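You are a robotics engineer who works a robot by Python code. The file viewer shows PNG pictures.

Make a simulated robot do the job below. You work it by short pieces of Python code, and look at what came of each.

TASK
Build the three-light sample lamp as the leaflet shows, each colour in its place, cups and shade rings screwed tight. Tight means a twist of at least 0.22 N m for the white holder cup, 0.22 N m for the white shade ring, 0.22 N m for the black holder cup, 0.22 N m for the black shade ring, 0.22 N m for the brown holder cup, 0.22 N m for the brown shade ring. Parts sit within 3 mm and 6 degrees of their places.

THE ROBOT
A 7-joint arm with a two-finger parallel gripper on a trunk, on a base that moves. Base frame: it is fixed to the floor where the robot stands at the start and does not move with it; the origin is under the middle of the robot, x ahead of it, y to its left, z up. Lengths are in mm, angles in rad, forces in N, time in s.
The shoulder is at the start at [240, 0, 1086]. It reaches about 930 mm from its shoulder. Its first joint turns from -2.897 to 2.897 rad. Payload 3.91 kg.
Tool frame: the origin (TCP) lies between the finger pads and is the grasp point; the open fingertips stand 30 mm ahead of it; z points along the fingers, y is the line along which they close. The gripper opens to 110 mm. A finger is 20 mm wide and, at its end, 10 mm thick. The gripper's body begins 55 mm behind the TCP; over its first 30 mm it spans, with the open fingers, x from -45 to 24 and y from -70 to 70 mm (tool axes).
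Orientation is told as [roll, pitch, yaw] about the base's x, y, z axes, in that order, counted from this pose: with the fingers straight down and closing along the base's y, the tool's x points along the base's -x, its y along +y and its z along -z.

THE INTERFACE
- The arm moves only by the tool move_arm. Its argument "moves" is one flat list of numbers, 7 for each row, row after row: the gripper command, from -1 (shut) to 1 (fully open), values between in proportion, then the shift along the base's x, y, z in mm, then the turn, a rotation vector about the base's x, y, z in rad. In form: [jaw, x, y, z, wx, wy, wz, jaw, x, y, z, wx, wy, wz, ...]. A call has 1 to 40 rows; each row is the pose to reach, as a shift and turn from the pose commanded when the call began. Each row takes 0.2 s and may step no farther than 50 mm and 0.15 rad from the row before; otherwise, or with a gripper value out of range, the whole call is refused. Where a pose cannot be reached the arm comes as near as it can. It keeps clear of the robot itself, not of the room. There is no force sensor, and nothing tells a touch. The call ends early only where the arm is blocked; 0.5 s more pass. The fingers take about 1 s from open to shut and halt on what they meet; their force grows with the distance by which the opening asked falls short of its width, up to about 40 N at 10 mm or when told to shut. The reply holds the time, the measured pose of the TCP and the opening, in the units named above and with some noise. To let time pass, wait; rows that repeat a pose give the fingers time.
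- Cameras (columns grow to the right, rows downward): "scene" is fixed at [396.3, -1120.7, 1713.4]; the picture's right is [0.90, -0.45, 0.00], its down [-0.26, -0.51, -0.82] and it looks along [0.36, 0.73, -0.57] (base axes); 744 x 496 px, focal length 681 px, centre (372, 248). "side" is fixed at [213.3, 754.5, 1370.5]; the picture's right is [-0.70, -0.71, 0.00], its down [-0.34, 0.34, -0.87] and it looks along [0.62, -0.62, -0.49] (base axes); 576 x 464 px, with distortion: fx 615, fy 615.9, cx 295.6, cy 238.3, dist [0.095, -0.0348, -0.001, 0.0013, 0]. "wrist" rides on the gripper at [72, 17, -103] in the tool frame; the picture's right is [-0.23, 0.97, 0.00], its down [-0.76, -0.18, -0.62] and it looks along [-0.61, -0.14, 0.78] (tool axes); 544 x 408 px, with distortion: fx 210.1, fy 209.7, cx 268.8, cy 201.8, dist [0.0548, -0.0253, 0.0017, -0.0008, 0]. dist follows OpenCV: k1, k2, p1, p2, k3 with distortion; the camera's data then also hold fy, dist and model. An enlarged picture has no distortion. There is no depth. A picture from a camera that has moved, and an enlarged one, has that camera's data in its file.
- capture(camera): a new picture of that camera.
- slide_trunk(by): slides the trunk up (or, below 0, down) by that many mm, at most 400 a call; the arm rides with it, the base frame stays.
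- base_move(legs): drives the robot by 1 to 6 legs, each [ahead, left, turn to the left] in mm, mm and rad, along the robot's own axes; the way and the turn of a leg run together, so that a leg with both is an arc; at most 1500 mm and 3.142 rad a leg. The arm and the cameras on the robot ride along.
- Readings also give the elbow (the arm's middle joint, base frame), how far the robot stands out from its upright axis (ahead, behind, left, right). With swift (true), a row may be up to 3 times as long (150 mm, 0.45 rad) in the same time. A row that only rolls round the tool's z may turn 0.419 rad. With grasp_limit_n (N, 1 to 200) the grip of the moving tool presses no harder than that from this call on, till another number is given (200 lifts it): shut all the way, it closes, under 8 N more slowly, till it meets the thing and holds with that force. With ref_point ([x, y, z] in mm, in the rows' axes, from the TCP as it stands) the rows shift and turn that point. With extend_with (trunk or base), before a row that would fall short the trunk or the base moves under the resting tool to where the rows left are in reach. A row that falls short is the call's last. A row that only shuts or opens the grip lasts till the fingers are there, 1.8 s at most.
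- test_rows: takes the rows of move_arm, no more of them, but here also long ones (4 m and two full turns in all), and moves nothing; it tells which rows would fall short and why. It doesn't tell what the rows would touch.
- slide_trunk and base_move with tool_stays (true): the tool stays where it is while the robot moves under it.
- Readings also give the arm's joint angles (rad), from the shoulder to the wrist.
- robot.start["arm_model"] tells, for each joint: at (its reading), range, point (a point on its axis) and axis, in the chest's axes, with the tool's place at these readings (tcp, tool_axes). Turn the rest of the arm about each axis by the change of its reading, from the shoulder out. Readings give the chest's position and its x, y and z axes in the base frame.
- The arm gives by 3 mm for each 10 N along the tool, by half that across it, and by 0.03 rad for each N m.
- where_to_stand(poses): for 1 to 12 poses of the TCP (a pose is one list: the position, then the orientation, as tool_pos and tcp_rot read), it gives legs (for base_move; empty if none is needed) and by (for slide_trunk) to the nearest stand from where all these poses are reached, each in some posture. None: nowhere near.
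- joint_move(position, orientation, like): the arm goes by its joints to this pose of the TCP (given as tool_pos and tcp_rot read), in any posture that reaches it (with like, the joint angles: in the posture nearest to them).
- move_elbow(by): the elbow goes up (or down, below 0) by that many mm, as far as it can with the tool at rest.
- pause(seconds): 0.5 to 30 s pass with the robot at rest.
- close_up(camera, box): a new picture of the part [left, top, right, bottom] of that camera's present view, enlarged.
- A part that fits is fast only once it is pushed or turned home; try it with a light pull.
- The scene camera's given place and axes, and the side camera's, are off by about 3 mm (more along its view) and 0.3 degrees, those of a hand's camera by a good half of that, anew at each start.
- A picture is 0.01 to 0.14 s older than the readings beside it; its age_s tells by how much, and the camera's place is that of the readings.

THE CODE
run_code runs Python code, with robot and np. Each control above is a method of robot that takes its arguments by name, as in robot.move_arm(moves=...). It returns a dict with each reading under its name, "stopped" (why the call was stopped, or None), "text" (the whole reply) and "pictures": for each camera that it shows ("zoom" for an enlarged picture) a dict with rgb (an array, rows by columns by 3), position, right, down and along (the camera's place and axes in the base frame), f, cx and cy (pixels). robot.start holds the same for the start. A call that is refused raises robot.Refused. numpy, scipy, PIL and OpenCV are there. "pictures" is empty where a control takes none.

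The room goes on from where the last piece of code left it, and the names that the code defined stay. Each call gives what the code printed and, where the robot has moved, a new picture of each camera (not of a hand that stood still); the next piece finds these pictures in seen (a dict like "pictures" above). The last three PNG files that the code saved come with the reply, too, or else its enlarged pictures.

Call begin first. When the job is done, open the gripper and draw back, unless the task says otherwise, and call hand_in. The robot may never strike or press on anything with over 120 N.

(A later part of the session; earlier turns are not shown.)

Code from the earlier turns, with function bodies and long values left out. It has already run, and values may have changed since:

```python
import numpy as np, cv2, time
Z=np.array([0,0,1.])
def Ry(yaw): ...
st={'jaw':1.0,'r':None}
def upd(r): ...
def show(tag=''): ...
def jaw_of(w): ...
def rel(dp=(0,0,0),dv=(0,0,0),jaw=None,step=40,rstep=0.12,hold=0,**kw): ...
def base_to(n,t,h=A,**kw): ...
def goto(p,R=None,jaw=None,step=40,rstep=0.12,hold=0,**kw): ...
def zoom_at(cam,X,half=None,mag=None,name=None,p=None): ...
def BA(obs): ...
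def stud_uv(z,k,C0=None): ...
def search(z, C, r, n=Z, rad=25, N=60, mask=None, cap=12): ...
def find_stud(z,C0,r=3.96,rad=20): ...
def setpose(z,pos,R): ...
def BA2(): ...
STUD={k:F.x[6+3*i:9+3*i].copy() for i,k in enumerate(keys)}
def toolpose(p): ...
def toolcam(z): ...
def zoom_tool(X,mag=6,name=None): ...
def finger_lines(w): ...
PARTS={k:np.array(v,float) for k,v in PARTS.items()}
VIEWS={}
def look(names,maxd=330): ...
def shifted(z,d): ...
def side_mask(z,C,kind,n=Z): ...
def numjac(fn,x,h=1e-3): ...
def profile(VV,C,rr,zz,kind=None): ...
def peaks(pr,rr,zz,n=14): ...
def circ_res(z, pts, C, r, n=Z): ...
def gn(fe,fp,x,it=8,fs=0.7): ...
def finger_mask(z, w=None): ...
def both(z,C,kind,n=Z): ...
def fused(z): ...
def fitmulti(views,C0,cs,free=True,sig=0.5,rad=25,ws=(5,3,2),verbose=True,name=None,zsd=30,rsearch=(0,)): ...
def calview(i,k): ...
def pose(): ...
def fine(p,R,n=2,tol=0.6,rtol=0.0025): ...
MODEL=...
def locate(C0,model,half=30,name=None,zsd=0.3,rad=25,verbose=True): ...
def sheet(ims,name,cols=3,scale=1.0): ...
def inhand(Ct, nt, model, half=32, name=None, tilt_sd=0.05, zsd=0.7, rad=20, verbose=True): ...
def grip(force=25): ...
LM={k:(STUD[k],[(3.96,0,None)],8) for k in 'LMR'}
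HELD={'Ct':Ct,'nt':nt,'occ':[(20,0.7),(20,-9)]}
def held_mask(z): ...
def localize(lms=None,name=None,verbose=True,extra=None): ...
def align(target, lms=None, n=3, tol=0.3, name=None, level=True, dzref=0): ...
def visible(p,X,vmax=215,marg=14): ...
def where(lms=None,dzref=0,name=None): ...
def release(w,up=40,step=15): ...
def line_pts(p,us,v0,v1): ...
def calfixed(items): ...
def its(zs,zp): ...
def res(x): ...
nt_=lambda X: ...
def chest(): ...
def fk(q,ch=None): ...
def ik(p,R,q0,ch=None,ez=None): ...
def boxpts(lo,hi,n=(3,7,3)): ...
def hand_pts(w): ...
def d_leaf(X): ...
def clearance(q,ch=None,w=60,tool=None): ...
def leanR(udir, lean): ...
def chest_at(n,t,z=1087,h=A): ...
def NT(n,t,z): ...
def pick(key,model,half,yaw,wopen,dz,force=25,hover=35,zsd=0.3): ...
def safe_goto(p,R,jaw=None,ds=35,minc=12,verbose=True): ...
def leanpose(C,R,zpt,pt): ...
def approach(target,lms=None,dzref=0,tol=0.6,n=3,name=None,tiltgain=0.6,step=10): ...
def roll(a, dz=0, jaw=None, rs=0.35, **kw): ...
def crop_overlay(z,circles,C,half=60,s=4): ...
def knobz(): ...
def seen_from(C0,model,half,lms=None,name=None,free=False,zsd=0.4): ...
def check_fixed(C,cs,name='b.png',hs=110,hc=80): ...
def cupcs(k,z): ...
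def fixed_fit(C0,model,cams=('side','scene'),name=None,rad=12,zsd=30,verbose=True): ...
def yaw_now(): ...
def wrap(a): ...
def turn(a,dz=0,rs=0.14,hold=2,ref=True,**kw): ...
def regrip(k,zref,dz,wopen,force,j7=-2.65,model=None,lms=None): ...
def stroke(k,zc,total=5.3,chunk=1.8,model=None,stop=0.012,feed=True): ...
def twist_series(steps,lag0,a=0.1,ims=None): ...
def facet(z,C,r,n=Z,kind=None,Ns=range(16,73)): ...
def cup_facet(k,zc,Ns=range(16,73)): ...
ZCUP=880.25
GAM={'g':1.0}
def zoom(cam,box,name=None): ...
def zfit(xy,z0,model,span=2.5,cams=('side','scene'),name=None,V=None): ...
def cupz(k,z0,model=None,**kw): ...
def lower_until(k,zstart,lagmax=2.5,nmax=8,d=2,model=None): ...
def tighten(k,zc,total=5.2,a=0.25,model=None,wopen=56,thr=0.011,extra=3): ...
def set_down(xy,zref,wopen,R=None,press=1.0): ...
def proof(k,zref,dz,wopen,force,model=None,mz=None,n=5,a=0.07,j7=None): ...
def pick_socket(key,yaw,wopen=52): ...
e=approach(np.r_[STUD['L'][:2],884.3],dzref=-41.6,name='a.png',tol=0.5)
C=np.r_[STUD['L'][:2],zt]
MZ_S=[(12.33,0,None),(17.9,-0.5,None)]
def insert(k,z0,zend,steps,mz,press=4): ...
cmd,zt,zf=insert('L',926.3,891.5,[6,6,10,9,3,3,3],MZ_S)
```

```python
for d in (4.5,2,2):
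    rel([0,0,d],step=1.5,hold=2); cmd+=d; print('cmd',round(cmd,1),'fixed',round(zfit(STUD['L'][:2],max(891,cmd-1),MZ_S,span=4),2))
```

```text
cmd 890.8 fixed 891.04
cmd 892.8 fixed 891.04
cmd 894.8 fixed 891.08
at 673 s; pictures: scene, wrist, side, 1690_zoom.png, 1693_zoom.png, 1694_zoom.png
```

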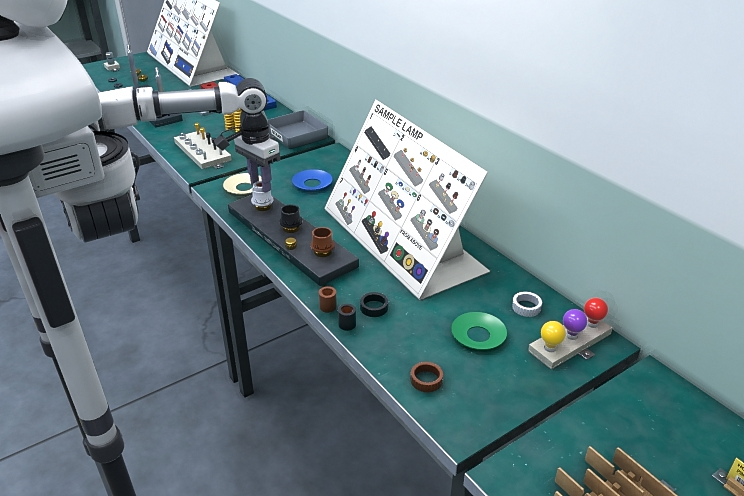

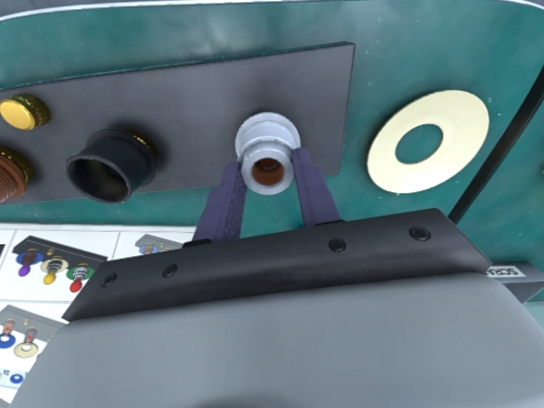

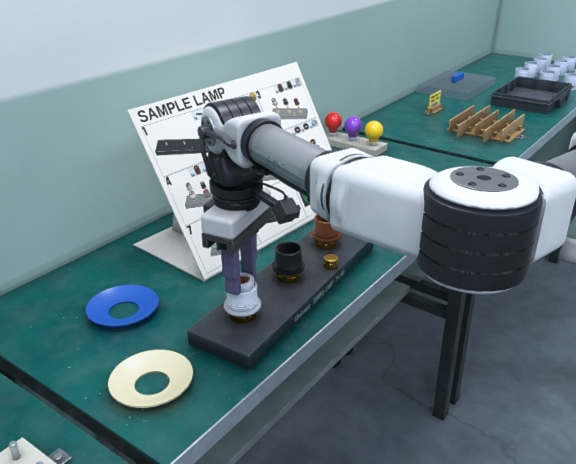

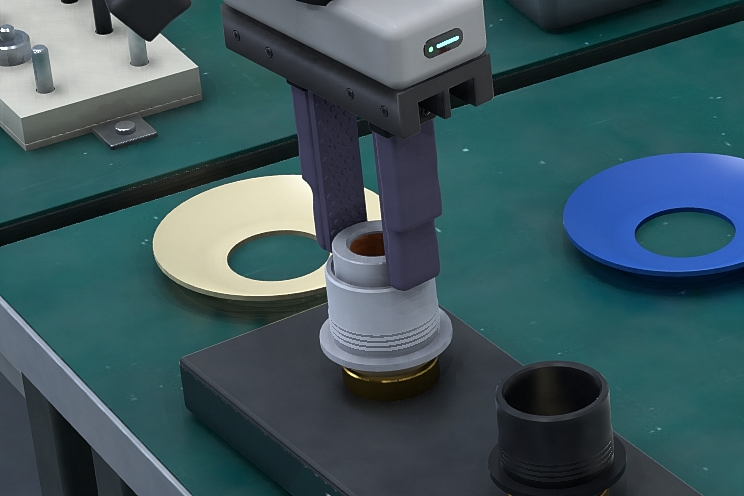

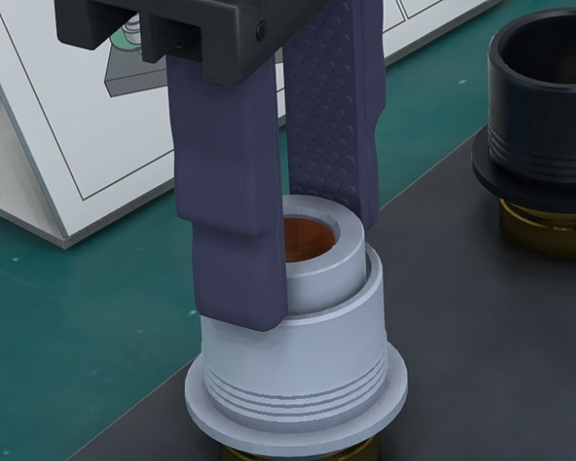

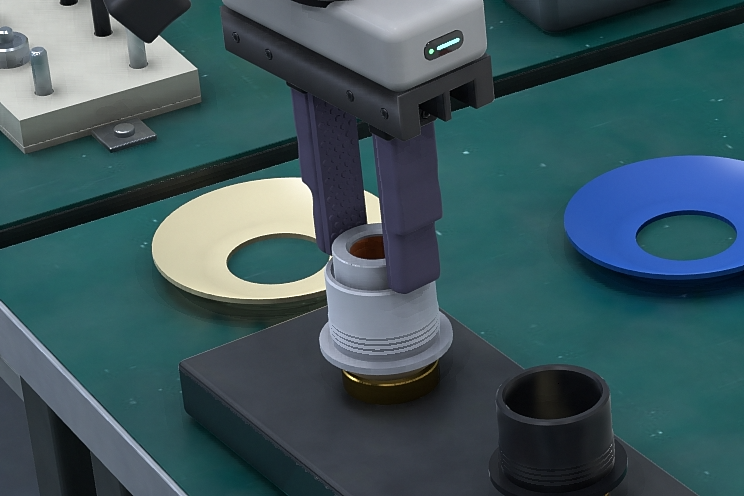

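```python
rel([0,0,-5],step=1.5,hold=2); rel([0,0,1.5],hold=1); release(52,60)
ZSOCK=891.2
print(zfit(STUD['L'][:2],891,MZ_S))
LM['cL']=(np.r_[STUD['L'][:2],ZCUP],[(21.9,0,'near'),(26.92,-33.6,'near')],42)
LM['sL']=(np.r_[STUD['L'][:2],ZSOCK],MODEL['s'],26); del LM['cL']
goto(NT(800,-200,960),Ry(1.0),rstep=0.14); goto(PARTS['sBk']+[0,0,70],Ry(1.75),rstep=0.14); show()
print(nt_(PARTS['sBk']),nt_(PARTS['sBr']),nt_(PARTS['rBk']))
```

```text
891.0599999999977
 p [810.4, -173.8, 911.3] rot [-0.003, -0.002, 1.748] w 51.7 q [-0.55, 1.773, 1.679, 2.117, 1.454, 1.377, 0.007] elbow [706.8, 165.9, 1181.9]
[ 777.5 -287.5  841.7] [ 774.2 -219.1  841.7] [ 851.5 -274.3  819.8]
at 681 s; pictures: scene, wrist, side, 1702_zoom.png, 1703_zoom.png
```

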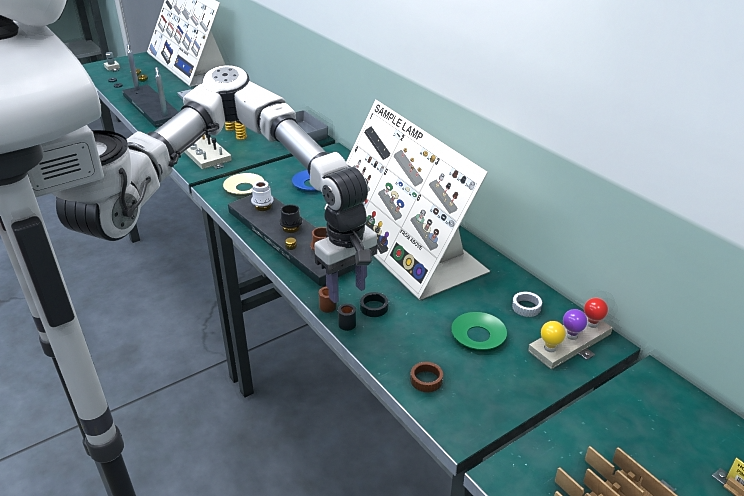

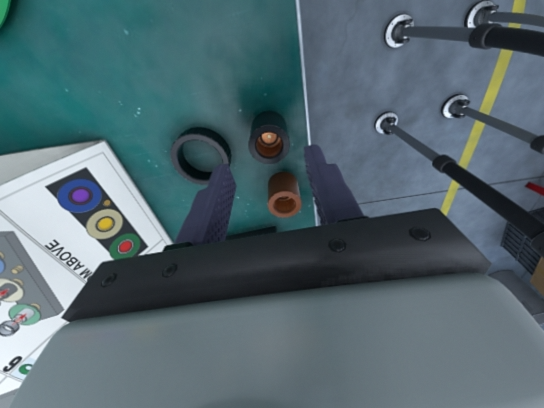

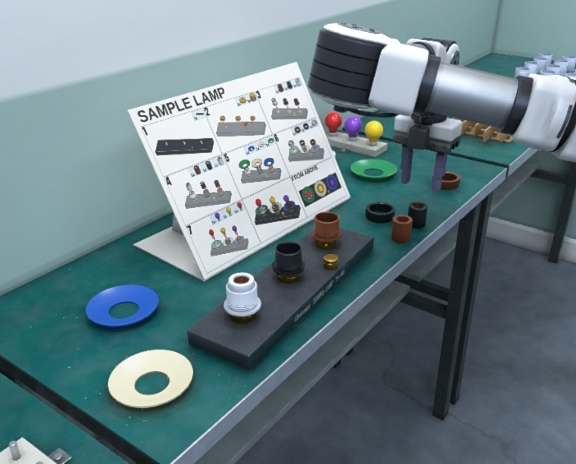

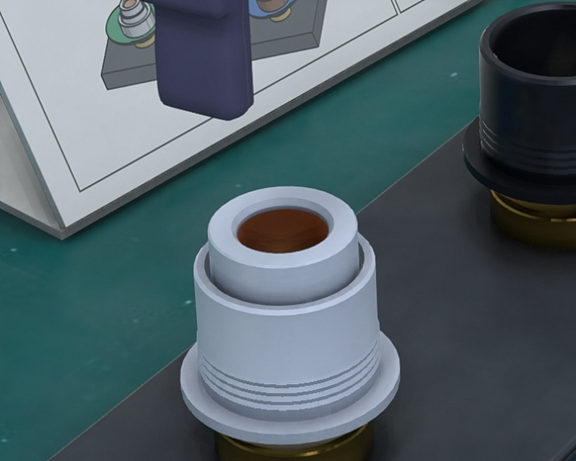

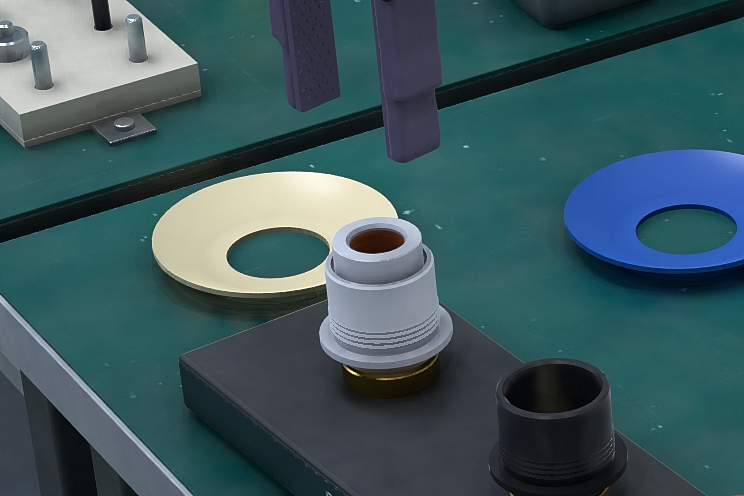

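```python
pick_socket('sBk',1.75); 
goto(NT(830,-150,985),Ry(0.9),rstep=0.14); goto(np.r_[STUD['M'][:2],985],Ry(0.3)); show()
e=approach(np.r_[STUD['M'][:2],884.3],dzref=-41.6,tol=0.55)
zt=884.3-e[2]+41.6; C=np.r_[STUD['M'][:2],zt]
_=check_fixed(C-[0,0,25],[(C,17.9),(C-[0,0,41],17.9),(np.r_[C[:2],ZCUP],21.9)],hs=115,hc=85)
```

```text
seen at [ 810.63 -172.62  841.57] from tool [ -0.56   1.37 -52.9 ]
seen at [ 809.97 -172.32  841.46] from tool [ -0.26  -0.42 -20.72]
grip width 34.8
[ 0.289   0.2408 20.7241] [ 0.004   0.0042 -1.    ]
in hand [ 0.97 -0.22 21.05] axis [ 0.0101  0.0002 -0.9999] sd [0.15  0.057 0.208 0.003 0.003] med px 0.14 138
 p [821.8, 164.7, 985.4] rot [-0.001, -0.003, 0.298] w 34.8 q [-1.3, 1.674, 1.435, 1.972, 1.426, 1.653, 2.318] elbow [493.3, 315.9, 1154.8]
loc ['cM', 'cR', 'sL'] corr [ 0.09 -0.05 -0.01] sd [0.1  0.13 0.11] med px 0.31 | err [  0.2    2.64 -39.28] tilt [-0.004   0.0119]
loc ['cM', 'cR', 'sL'] corr [-0.17  0.39 -0.08] sd [0.07 0.1  0.06] med px 0.35 | err [-0.05 -0.64  0.32] tilt [-0.0003  0.003 ]
loc ['cM', 'cR', 'sL'] corr [ 0.34 -0.44  0.34] sd [0.07 0.1  0.06] med px 0.28 | err [-0.82 -0.15 -0.06] tilt [-0.0004  0.0018]
loc ['cM', 'cR', 'sL'] corr [ 0.35 -0.49  0.29] sd [0.07 0.1  0.06] med px 0.26 | err [-0.84 -0.21  0.02] tilt [-0.0004  0.0018]
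at 693 s; pictures: scene, wrist, side, a.png, b.png
```

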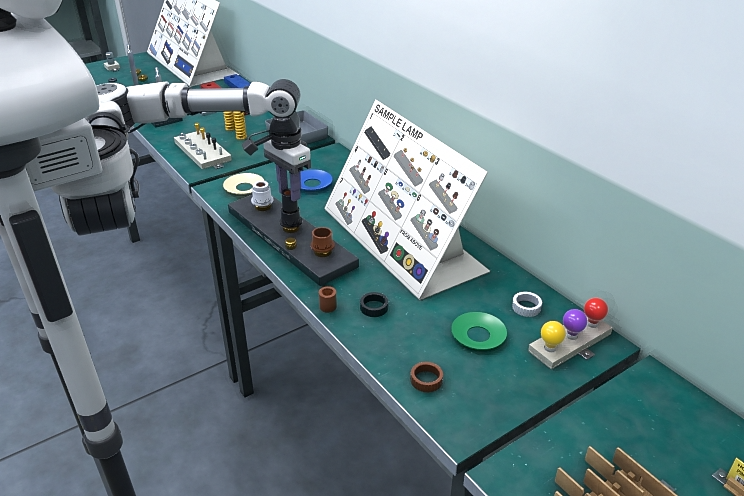

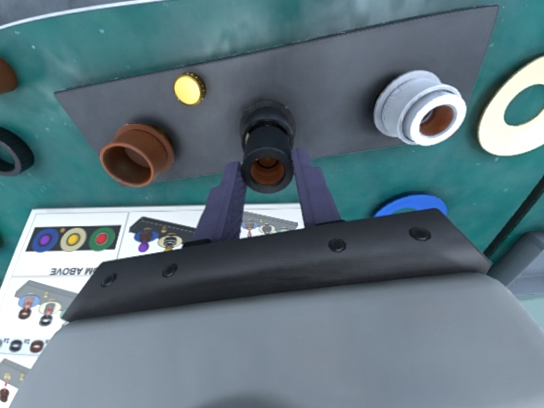

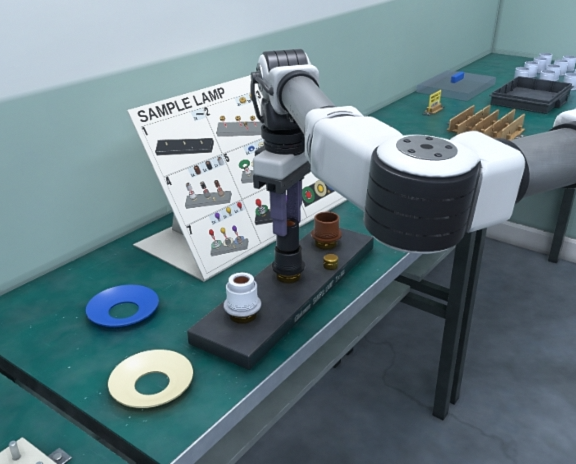

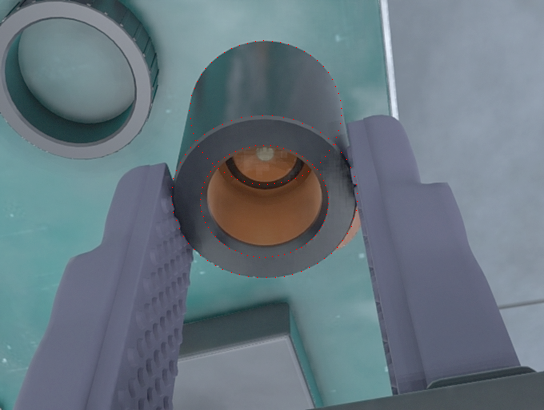

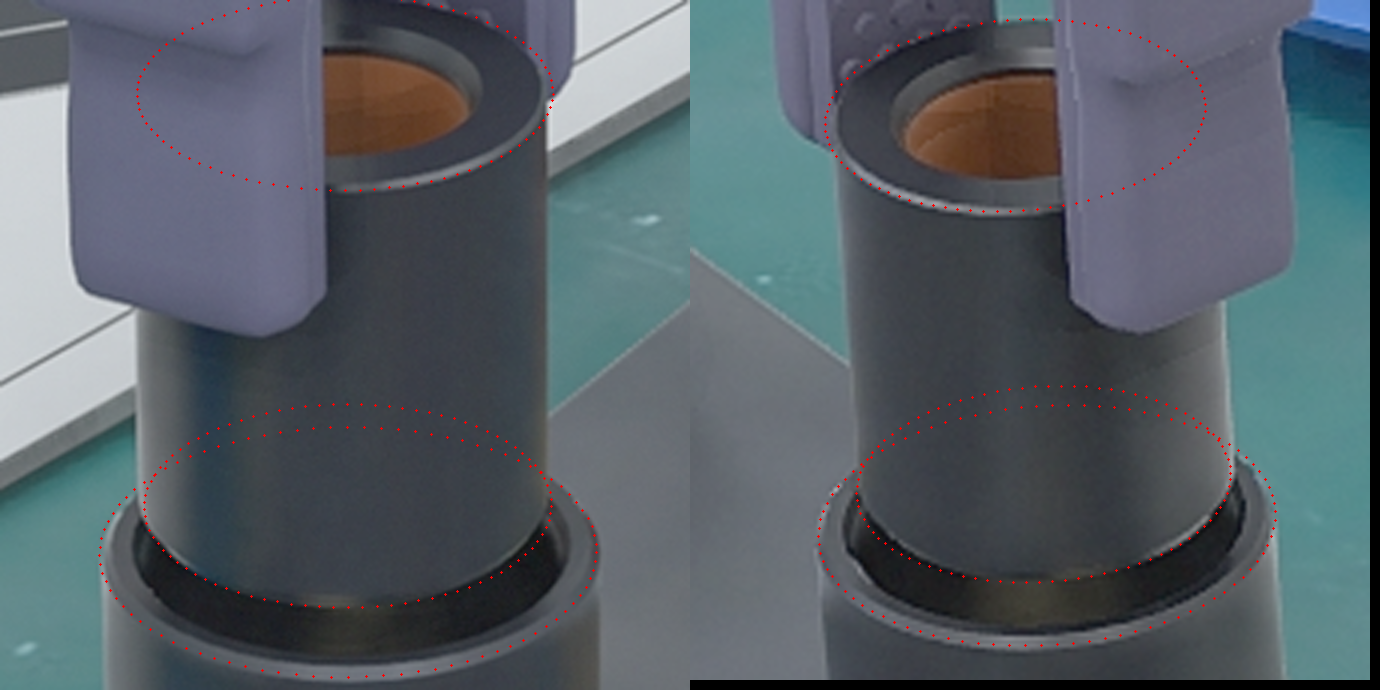

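```python
def finish_socket(k,z0):
    cmd,zt,zf=insert(k,z0,891.2,[6,6,10,9,3,3,3,2],MZ_S,press=4.2)
    assert abs(zf-891.1)<0.8, 'not at the bottom'
    up=zt-cmd
    for d in (up,3.5):
        rel([0,0,d],step=1.5,hold=2); cmd+=d; zf=zfit(STUD[k][:2],max(891,cmd-1),MZ_S,span=4); print('cmd',round(cmd,1),'fixed',round(zf,2))
    rel([0,0,-6],step=1.5,hold=2); rel([0,0,2],hold=1); release(52,60); print('final',zfit(STUD[k][:2],891,MZ_S,name='a.png'))
finish_socket('M',925.9)
LM['sM']=(np.r_[STUD['M'][:2],ZSOCK],MODEL['s'],26); del LM['cM']
```

```text
cmd 919.9 tool says 919.9 fixed 919.76 lag 0.0 xy [-1.1 -0.7] [0.0, 0.008, 0.295]
  cmd 913.9 tool says 914.5 fixed 913.82 lag 0.6 xy [-0.2  0.2] [0.002, 0.008, 0.295]
  cmd 903.9 tool says 904.3 fixed 903.75 lag 0.4 xy [-1.3  0.9] [0.0, 0.008, 0.295]
  cmd 894.9 tool says 895.1 fixed 895.09 lag 0.2 xy [-1.   0.9] [0.002, 0.008, 0.295]
  cmd 891.9 tool says 893.7 fixed 892.98 lag 1.8 xy [ 0.1 -0.8] [0.0, 0.008, 0.295]
  cmd 888.9 tool says 891.7 fixed 891.05 lag 2.8 xy [-1.2 -0.3] [0.0, 0.008, 0.295]
  cmd 885.9 tool says 891.7 fixed 890.99 lag 5.8 xy [-1.2 -0.4] [0.0, 0.006, 0.295]
cmd 891.7 fixed 891.0
cmd 895.2 fixed 891.03
final 891.0999999999976
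at 707 s; pictures: scene, wrist, side, a.png
```

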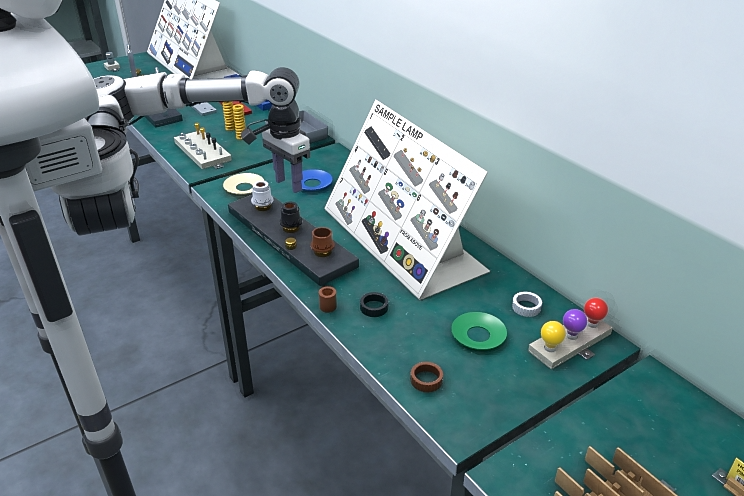

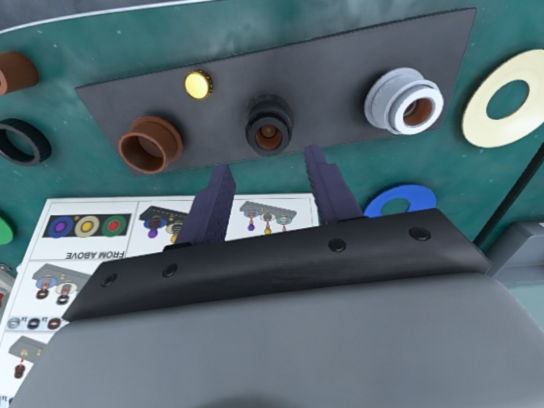

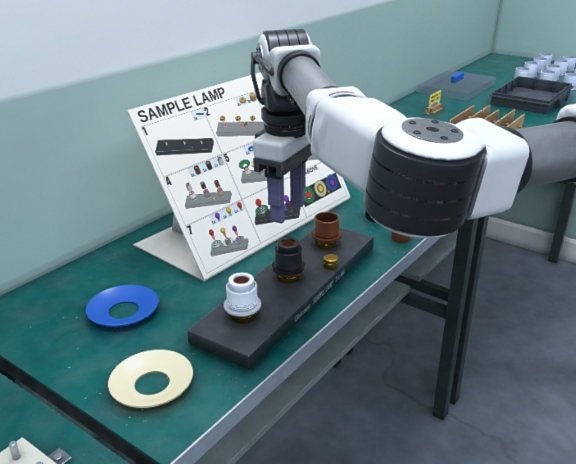

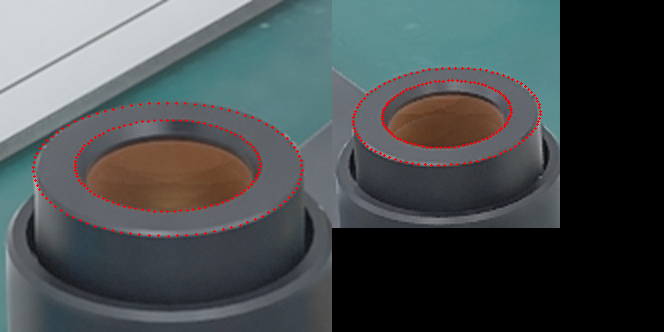

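```python
goto(NT(790,-200,965),Ry(0.3)); upd(robot.move_elbow(by=50))
pick_socket('sBr',0.3); 
goto(np.r_[STUD['R'][:2],985],Ry(0.3)); show()
e=approach(np.r_[STUD['R'][:2],884.3],dzref=-41.6,tol=0.6)
zt=884.3-e[2]+41.6; C=np.r_[STUD['R'][:2],zt]
_=check_fixed(C-[0,0,25],[(C,17.9),(C-[0,0,41],17.9),(np.r_[C[:2],ZCUP],21.9)],hs=110,hc=90)
```

```text
seen at [ 797.84 -105.71  841.6 ] from tool [ -0.14   0.64 -49.79]
seen at [ 796.99 -105.58  841.41] from tool [ -0.88   0.62 -21.33]
grip width 34.5
[ 0.5798  0.9056 21.3281] [ 0.0035 -0.0026 -1.    ]
in hand [ 0.65 -0.21 21.97] axis [ 0.0051  0.0021 -1.    ] sd [0.126 0.053 0.199 0.003 0.002] med px 0.12 156
 p [851.5, 46.1, 986.3] rot [0.0, 0.003, 0.301] w 34.5 q [-1.056, 1.754, 1.511, 2.014, 1.377, 1.545, 2.037] elbow [575.0, 282.4, 1191.4]
loc ['cR', 'sM'] corr [-0.24  0.01 -1.21] sd [0.13 0.15 0.2 ] med px 0.38 | err [  0.79  -0.23 -37.46] tilt [0.0011 0.0029]
loc ['sM'] corr [-0.21  0.12 -0.2 ] sd [0.14 0.27 0.33] med px 0.32 | err [-0.27  0.95  0.  ] tilt [0.0025 0.0051]
loc ['cR', 'sM'] corr [-0.04  0.74  0.4 ] sd [0.12 0.14 0.17] med px 0.45 | err [-0.46 -0.02 -0.18] tilt [0.003  0.0035]
at 718 s; pictures: scene, wrist, side, a.png, b.png
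```

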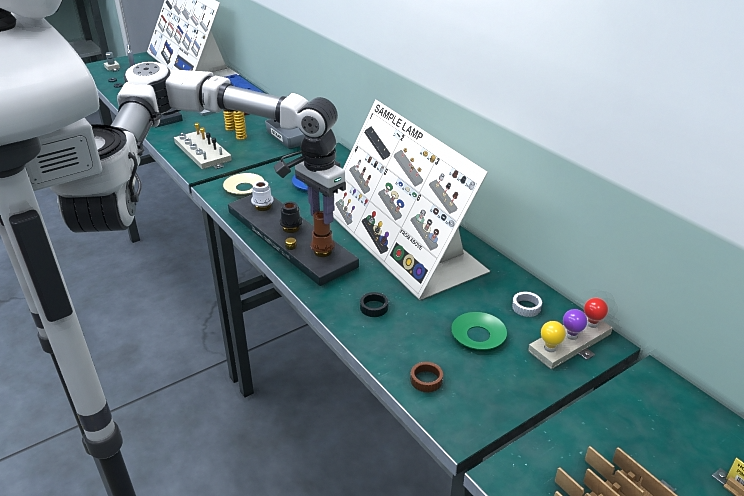

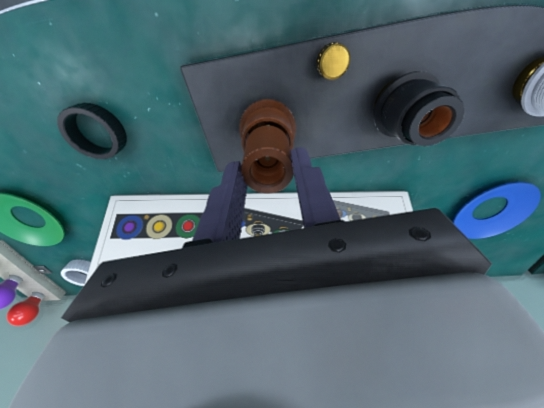

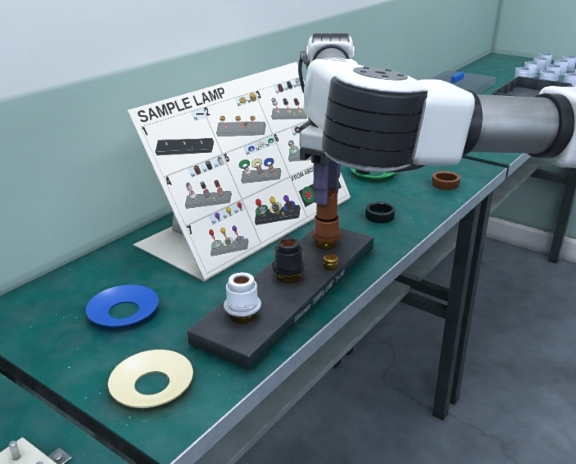

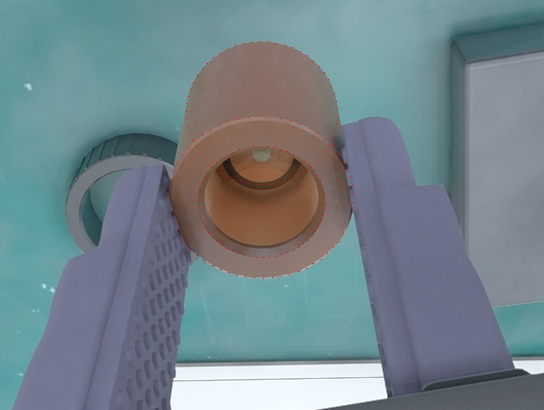

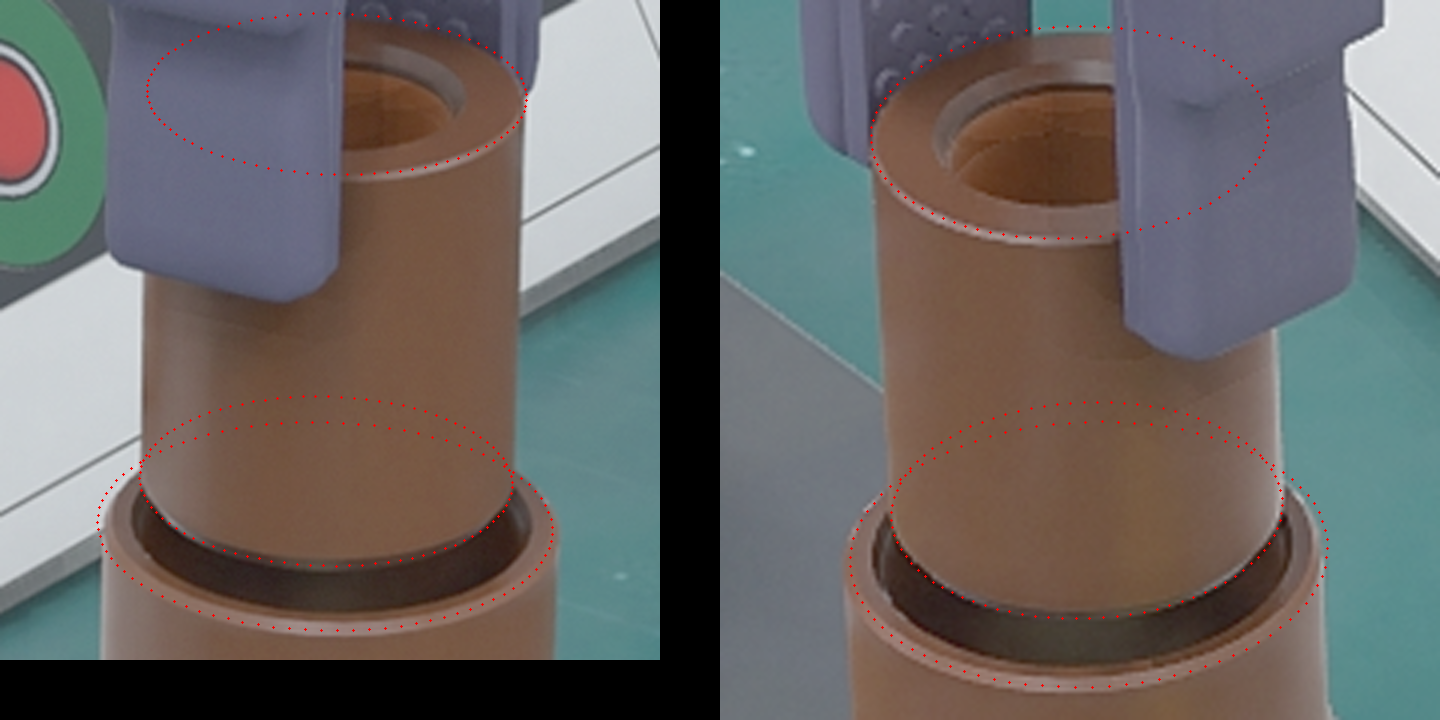

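```python
finish_socket('R',925.6)
LM['sR']=(np.r_[STUD['R'][:2],ZSOCK],MODEL['s'],26); del LM['cR']
GAM['g']=1; zoom('side',[220,200,360,325],'b.png'); GAM['g']=0.6
```

```text
cmd 919.6 tool says 920.1 fixed 919.4 lag 0.5 xy [-0.7  2.1] [-0.001, 0.003, 0.302]
  cmd 913.6 tool says 913.4 fixed 913.62 lag -0.2 xy [-0.7  1.3] [-0.001, 0.003, 0.302]
  cmd 903.6 tool says 904.1 fixed 903.99 lag 0.5 xy [-0.6  1.1] [-0.001, 0.003, 0.302]
  cmd 894.6 tool says 895.5 fixed 895.0 lag 0.9 xy [0.4 0.4] [-0.001, 0.003, 0.302]
  cmd 891.6 tool says 891.7 fixed 892.09 lag 0.1 xy [-0.9  0.7] [-0.001, 0.003, 0.302]
  cmd 888.6 tool says 890.8 fixed 890.95 lag 2.2 xy [-1.6  0.5] [0.001, 0.001, 0.302]
  cmd 885.6 tool says 890.8 fixed 890.98 lag 5.2 xy [-1.6  0.5] [0.001, 0.0, 0.301]
cmd 890.8 fixed 890.92
cmd 894.3 fixed 890.94
final 890.9399999999978
at 733 s; pictures: scene, wrist, side, a.png, b.png
```

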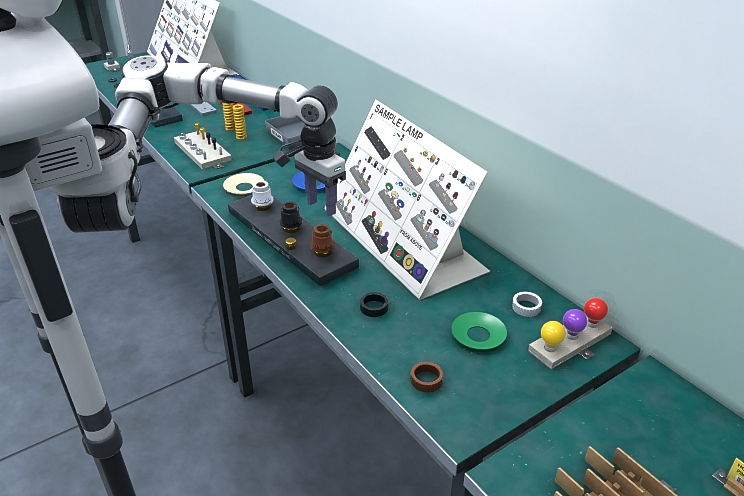

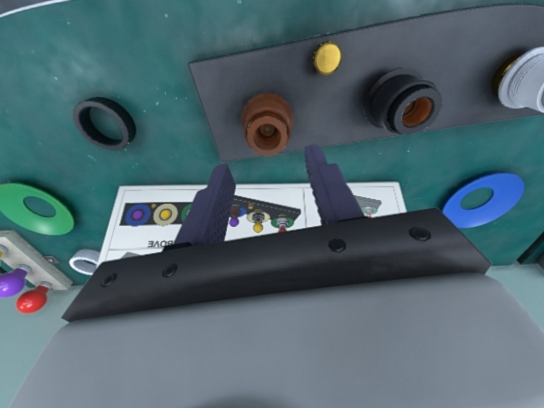

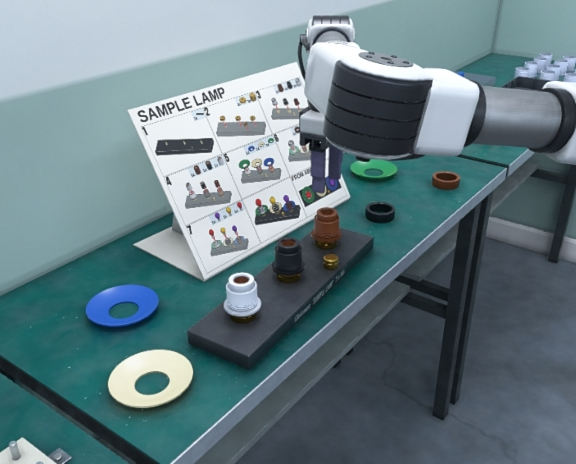

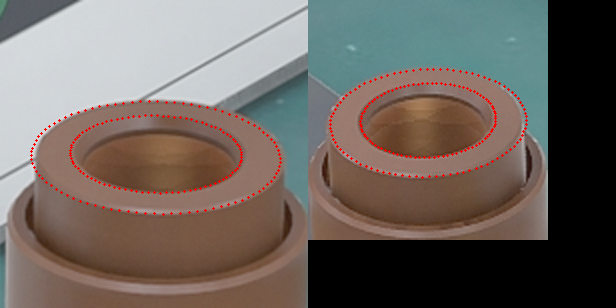

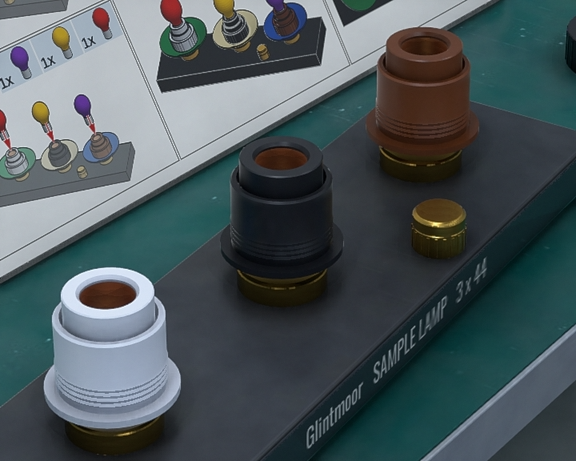

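```python
GAM['g']=1.0
Ck=np.r_[STUD['P'][:2],846.0]
goto(np.r_[Ck[:2],965],Ry(0.9),jaw=jaw_of(38)); goto(np.r_[Ck[:2],900],Ry(0.9),step=20,hold=1)
tp,tR=localize(); rel(Ck+[0,0,16]-tp,step=10,hold=1)
C,z=locate(Ck,[(10.52,0,None),(12.03,-1.46,'far')],half=20,name='a.png'); e=C+[0,0,16]-z['tp']
if np.linalg.norm(e[:2])>0.8: rel(e*0.8,hold=1); C,z=locate(Ck,[(10.52,0,None),(12.03,-1.46,'far')],half=20)
MZ_K=[(10.52,0,None),(12.03,-1.46,'far'),(12.1,-18,'near')]
kz=lambda:round(zfit(Ck[:2],846.2,MZ_K),2)
print('before',kz()); grip(35); print('gripped',kz())
rel([0,0,-7],step=1.5,hold=4); print('pressed',kz()); rel([0,0,7],step=1.5,hold=2); print('neutral',kz())
up=0
for d in (1,0.8,0.7):
    rel([0,0,d],hold=3); up+=d; k_=kz(); print('pull',up,k_)
    if k_>846.7: break
rel([0,0,-up-6],step=1.5,hold=4); print('pressed',kz()); rel([0,0,5.5],step=1.5,hold=1); release(38,100,step=20); print('released',round(zfit(Ck[:2],846.2,MZ_K,name='b.png'),2))
```

```text
loc ['sR'] corr [ 0.41 -0.35  0.21] sd [0.28 0.07 0.26] med px 0.2 | seen at [793.97  95.88 845.63] from tool [  0.96  -0.45 -16.74]
seen at [794.04  95.24 845.45] from tool [  0.24  -0.18 -15.7 ]
before 845.78
grip width 22.6
gripped 846.38
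pressed 846.34
neutral 846.38
pull 1 846.38
pull 1.8 848.02
pressed 845.86
released 845.98
at 752 s; pictures: scene, wrist, side, a.png, b.png
```

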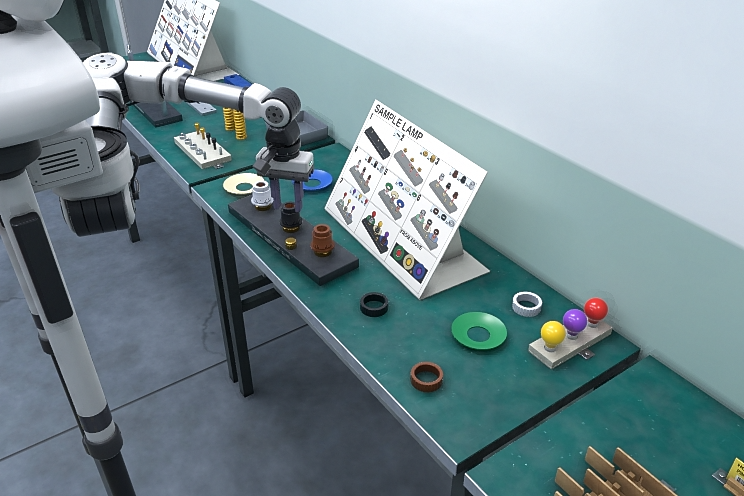

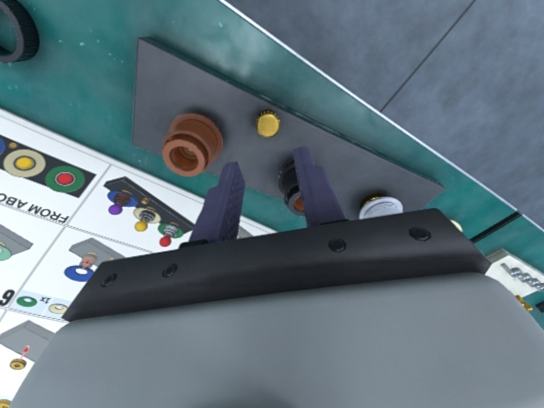

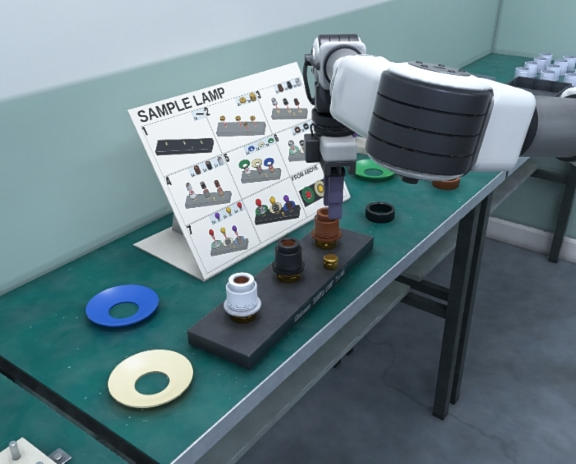

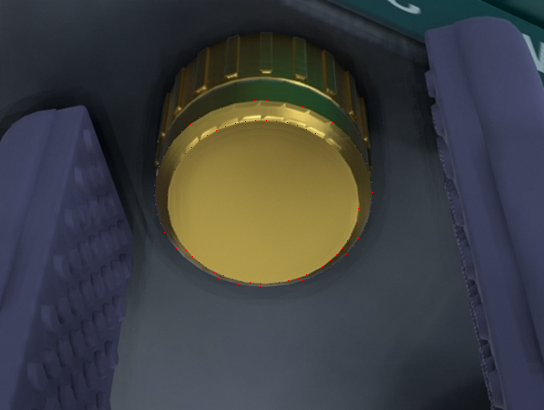

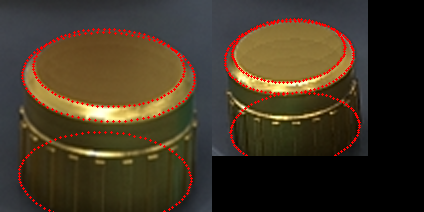

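```python
goto(NT(780,50,985),Ry(1.0),jaw=1.0); base_to(220,0)
VIEWS['shC']=[]
for y,dz in [(0.6,900),(1.7,880),(3.0,900),(4.4,890),(3.1,900),(1.75,865)]:
    goto(np.r_[PARTS['shC'][:2],max(dz,st['p'][2])] if not VIEWS['shC'] else np.r_[PARTS['shC'][:2],900],Ry(y),rstep=0.14)
    if dz!=900 or not VIEWS['shC']: goto(np.r_[PARTS['shC'][:2],dz],Ry(y),hold=1)
    VIEWS['shC'].append(fused(zoom_at('wrist',np.r_[PARTS['shC'][:2],808],half=72)))
C,cc,VV=fitmulti(VIEWS['shC'],np.r_[PARTS['shC'][:2],802],[(22.7,0,None),(54,10.2,'far')],name='a.png')
rr=np.arange(50,58,0.1); zz=np.arange(805,817,0.1); pr=profile(VV,C,rr,zz); print(peaks(pr,rr,zz,6))
rr=np.arange(20,36,0.1); zz=np.arange(797,806,0.1); print(peaks(profile(VV,C,rr,zz),rr,zz,6)); PARTS['shC']=C
zoom_at('side',C+[0,0,5],mag=4.5,name='b.png'); show()
```

```text
base [219.6, 31.4, 0.159]
C [792.59 447.86 801.95] sd [0.22 0.23 0.61] circles [(22.64, 801.95), (53.77, 813.23)] offs [0.5 0.7 0.5 0.4 0.8 0.4] med px 0.08 n 564
[(54.0, 812.1, 2.45), (54.0, 812.6, 2.45), (53.8, 812.9, 2.45), (54.0, 812.9, 2.45), (53.7, 812.9, 2.45), (54.1, 812.8, 2.45)]
[(22.7, 801.0, 2.45), (22.7, 800.8, 2.45), (22.7, 800.9, 2.45), (22.6, 801.0, 2.45), (22.7, 800.7, 2.45), (22.6, 800.9, 2.45)]
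 p [792.2, 446.6, 864.8] rot [0.002, 0.001, 1.752] w 110.1 q [-1.569, 1.573, 1.71, 1.773, 1.595, 1.435, 1.34] elbow [434.9, 428.0, 1117.4]
at 772 s; pictures: scene, wrist, side, a.png, b.png
```

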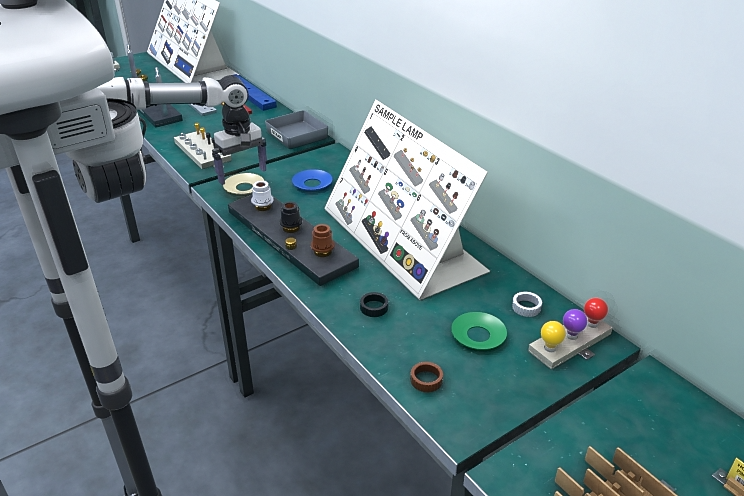

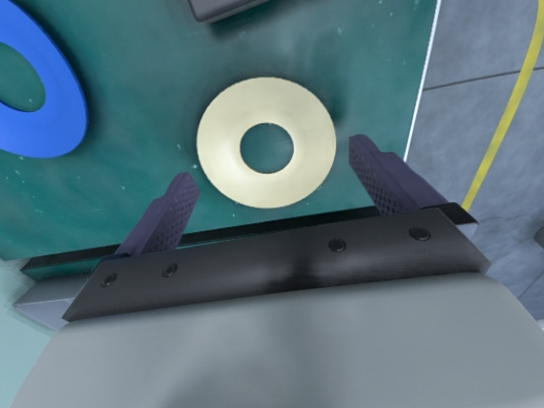

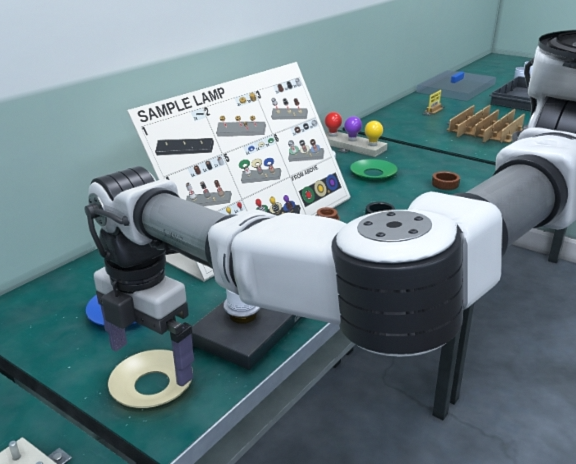

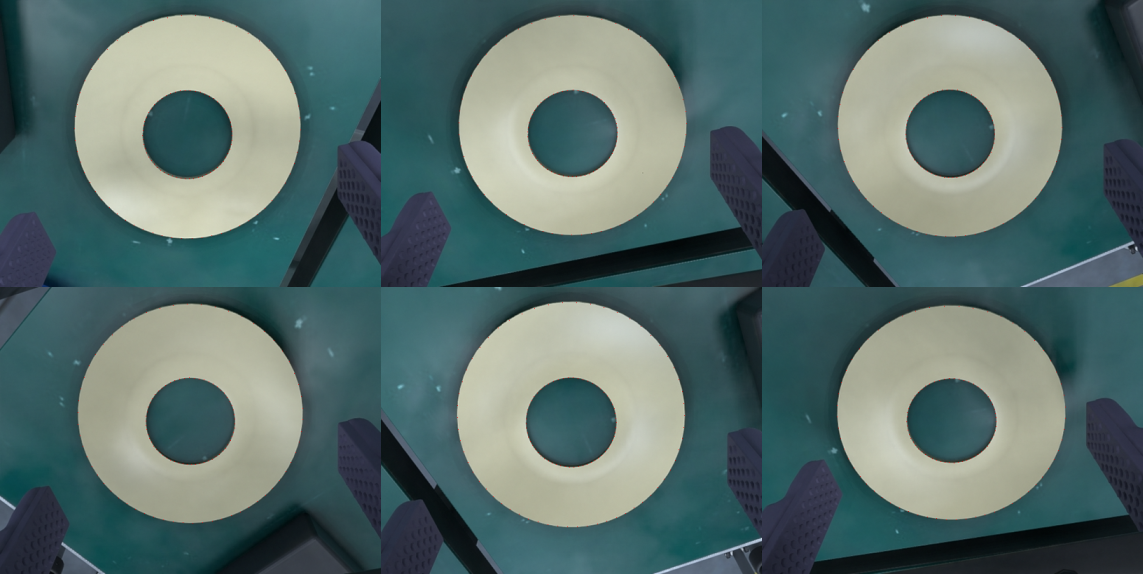

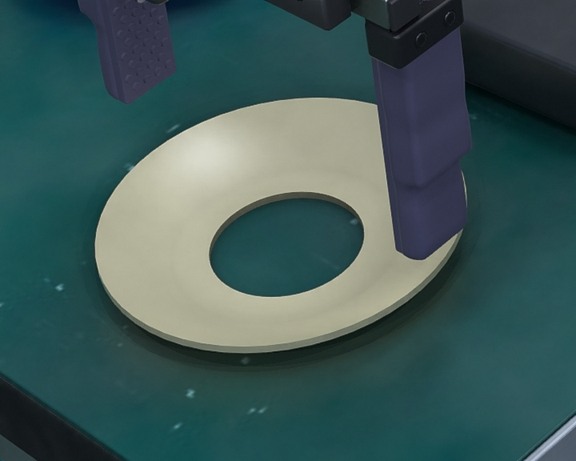

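```python
MODEL['sh']=[(53.85,0,None),(22.65,-11.1,None)]
ZRIM=813.0
def shade_seen(C,name=None):
    C,z=locate(C,MODEL['sh'],half=75,verbose=False,name=name,zsd=0.4); Ct=z['tR'].T@(C-z['tp']); print('shade',np.round(C,2),'in tool',np.round(Ct,2),'tilt',np.round((z['tR'].T@Z)[:2],4)); return C,z,Ct
def center_over(C,dz,toly=0.35,tolx=1.0,n=6):
    for i in range(n):
        C,z,Ct=shade_seen(C)
        if abs(Ct[1])<toly and abs(Ct[0])<tolx and abs(Ct[2]-dz)<1.0: break
        e=z['tR']@(Ct-[0,0,dz]); big=np.linalg.norm(e)>3
        dv=np.cross(-z['tR'][:,2],Z)
        rel(e*(1 if big else 0.7),dv*0.6 if big and np.linalg.norm(dv)>0.004 else np.zeros(3),step=8,hold=2)
    return C,z,Ct
upd(robot.move_elbow(by=70))
C=np.r_[PARTS['shC'][:2],ZRIM]
C,z,Ct=center_over(C,32.5)
rel([0,0,-4],step=1,hold=2); C,z,Ct=shade_seen(C,name='a.png')
zoom_at('side',C,mag=4.5,name='b.png')
```

```text
shade [792.32 447.98 812.98] in tool [-1.63 -1.65 52.51] tilt [-0.0039 -0.002 ]
shade [792.21 447.9  813.46] in tool [-0.47  0.73 32.84] tilt [-0.0032 -0.0034]
shade [792.17 447.87 813.54] in tool [-0.36  0.66 32.82] tilt [-0.0033 -0.0029]
shade [791.49 447.81 813.15] in tool [ 0.27 -0.13 31.69] tilt [-0.0033 -0.0018]
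shade [791.16 447.86 812.37] in tool [ 1.02  0.22 27.99] tilt [-0.0037 -0.0027]
at 777 s; pictures: scene, wrist, side, a.png, b.png
```

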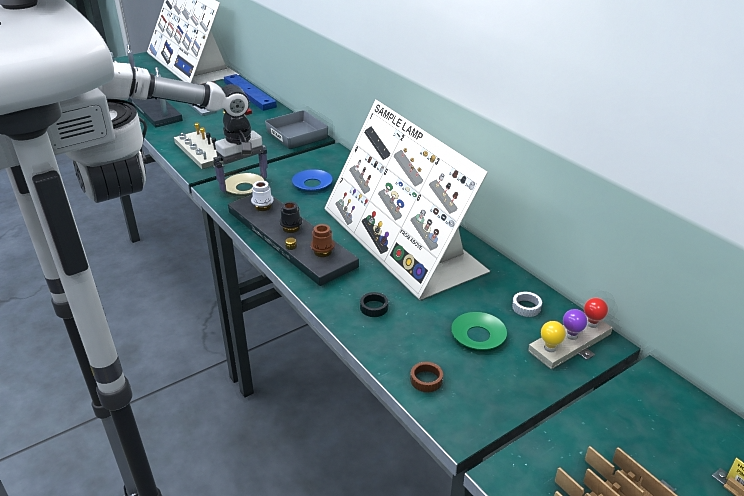

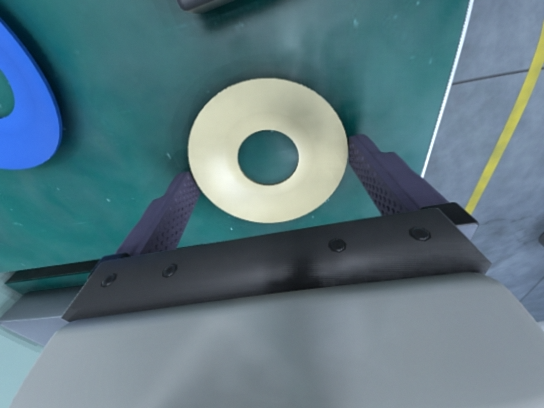

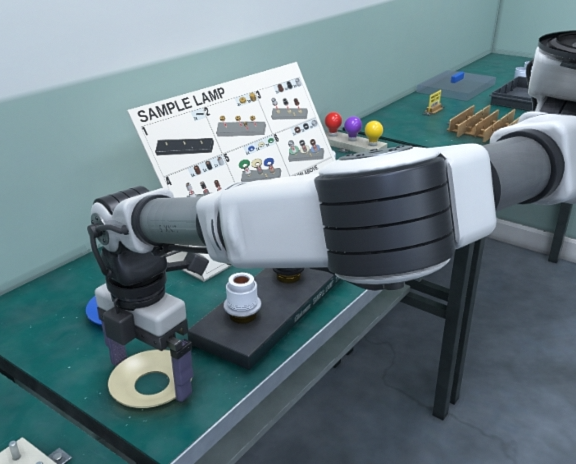

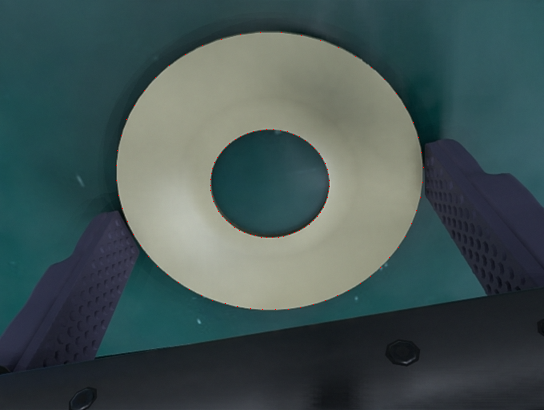

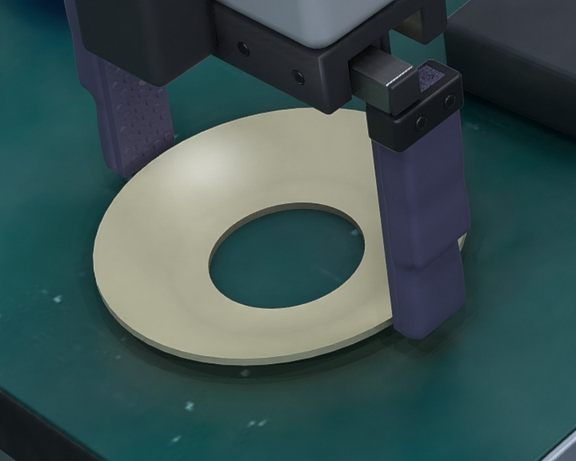

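```python
rel(z['tR']@[0.6,0.1,0]+[0,0,-5],step=1.5,hold=2); C,z,Ct=shade_seen(C); nt=z['tR'].T@Z
grip(15); rel([0,0,12],step=4)
Ct2,nt2=inhand(Ct,nt,MODEL['sh'],half=75,tilt_sd=0.03)
rel([0,0,110],step=25)
Ct2,nt2=inhand(Ct,nt,MODEL['sh'],half=75,tilt_sd=0.03,name='a.png'); show()
HELD.update(Ct=Ct2,nt=nt2,occ=[(54,0,0),(38,-7.5,22.6),(30,-11,22.6)])
zoom_at('side',st['p']-[0,0,28],mag=4,name='b.png')
```

```text
shade [792.07 448.89 812.87] in tool [ 0.37 -0.44 23.47] tilt [-0.0033 -0.0031]
grip width 107.2
in hand [ 0.14 -0.2  23.48] axis [ 0.0091  0.0033 -1.    ] sd [0.081 0.103 0.243 0.006 0.005] med px 0.13 157
in hand [ 0.18 -0.21 23.52] axis [ 0.0116  0.0029 -0.9999] sd [0.083 0.103 0.246 0.006 0.006] med px 0.18 148
 p [791.3, 447.0, 958.3] rot [-0.003, 0.001, 1.752] w 107.2 q [-1.564, 1.878, 1.726, 1.775, 1.295, 1.361, 1.391] elbow [435.4, 414.7, 1227.4]
at 783 s; pictures: scene, wrist, side, a.png, b.png
```

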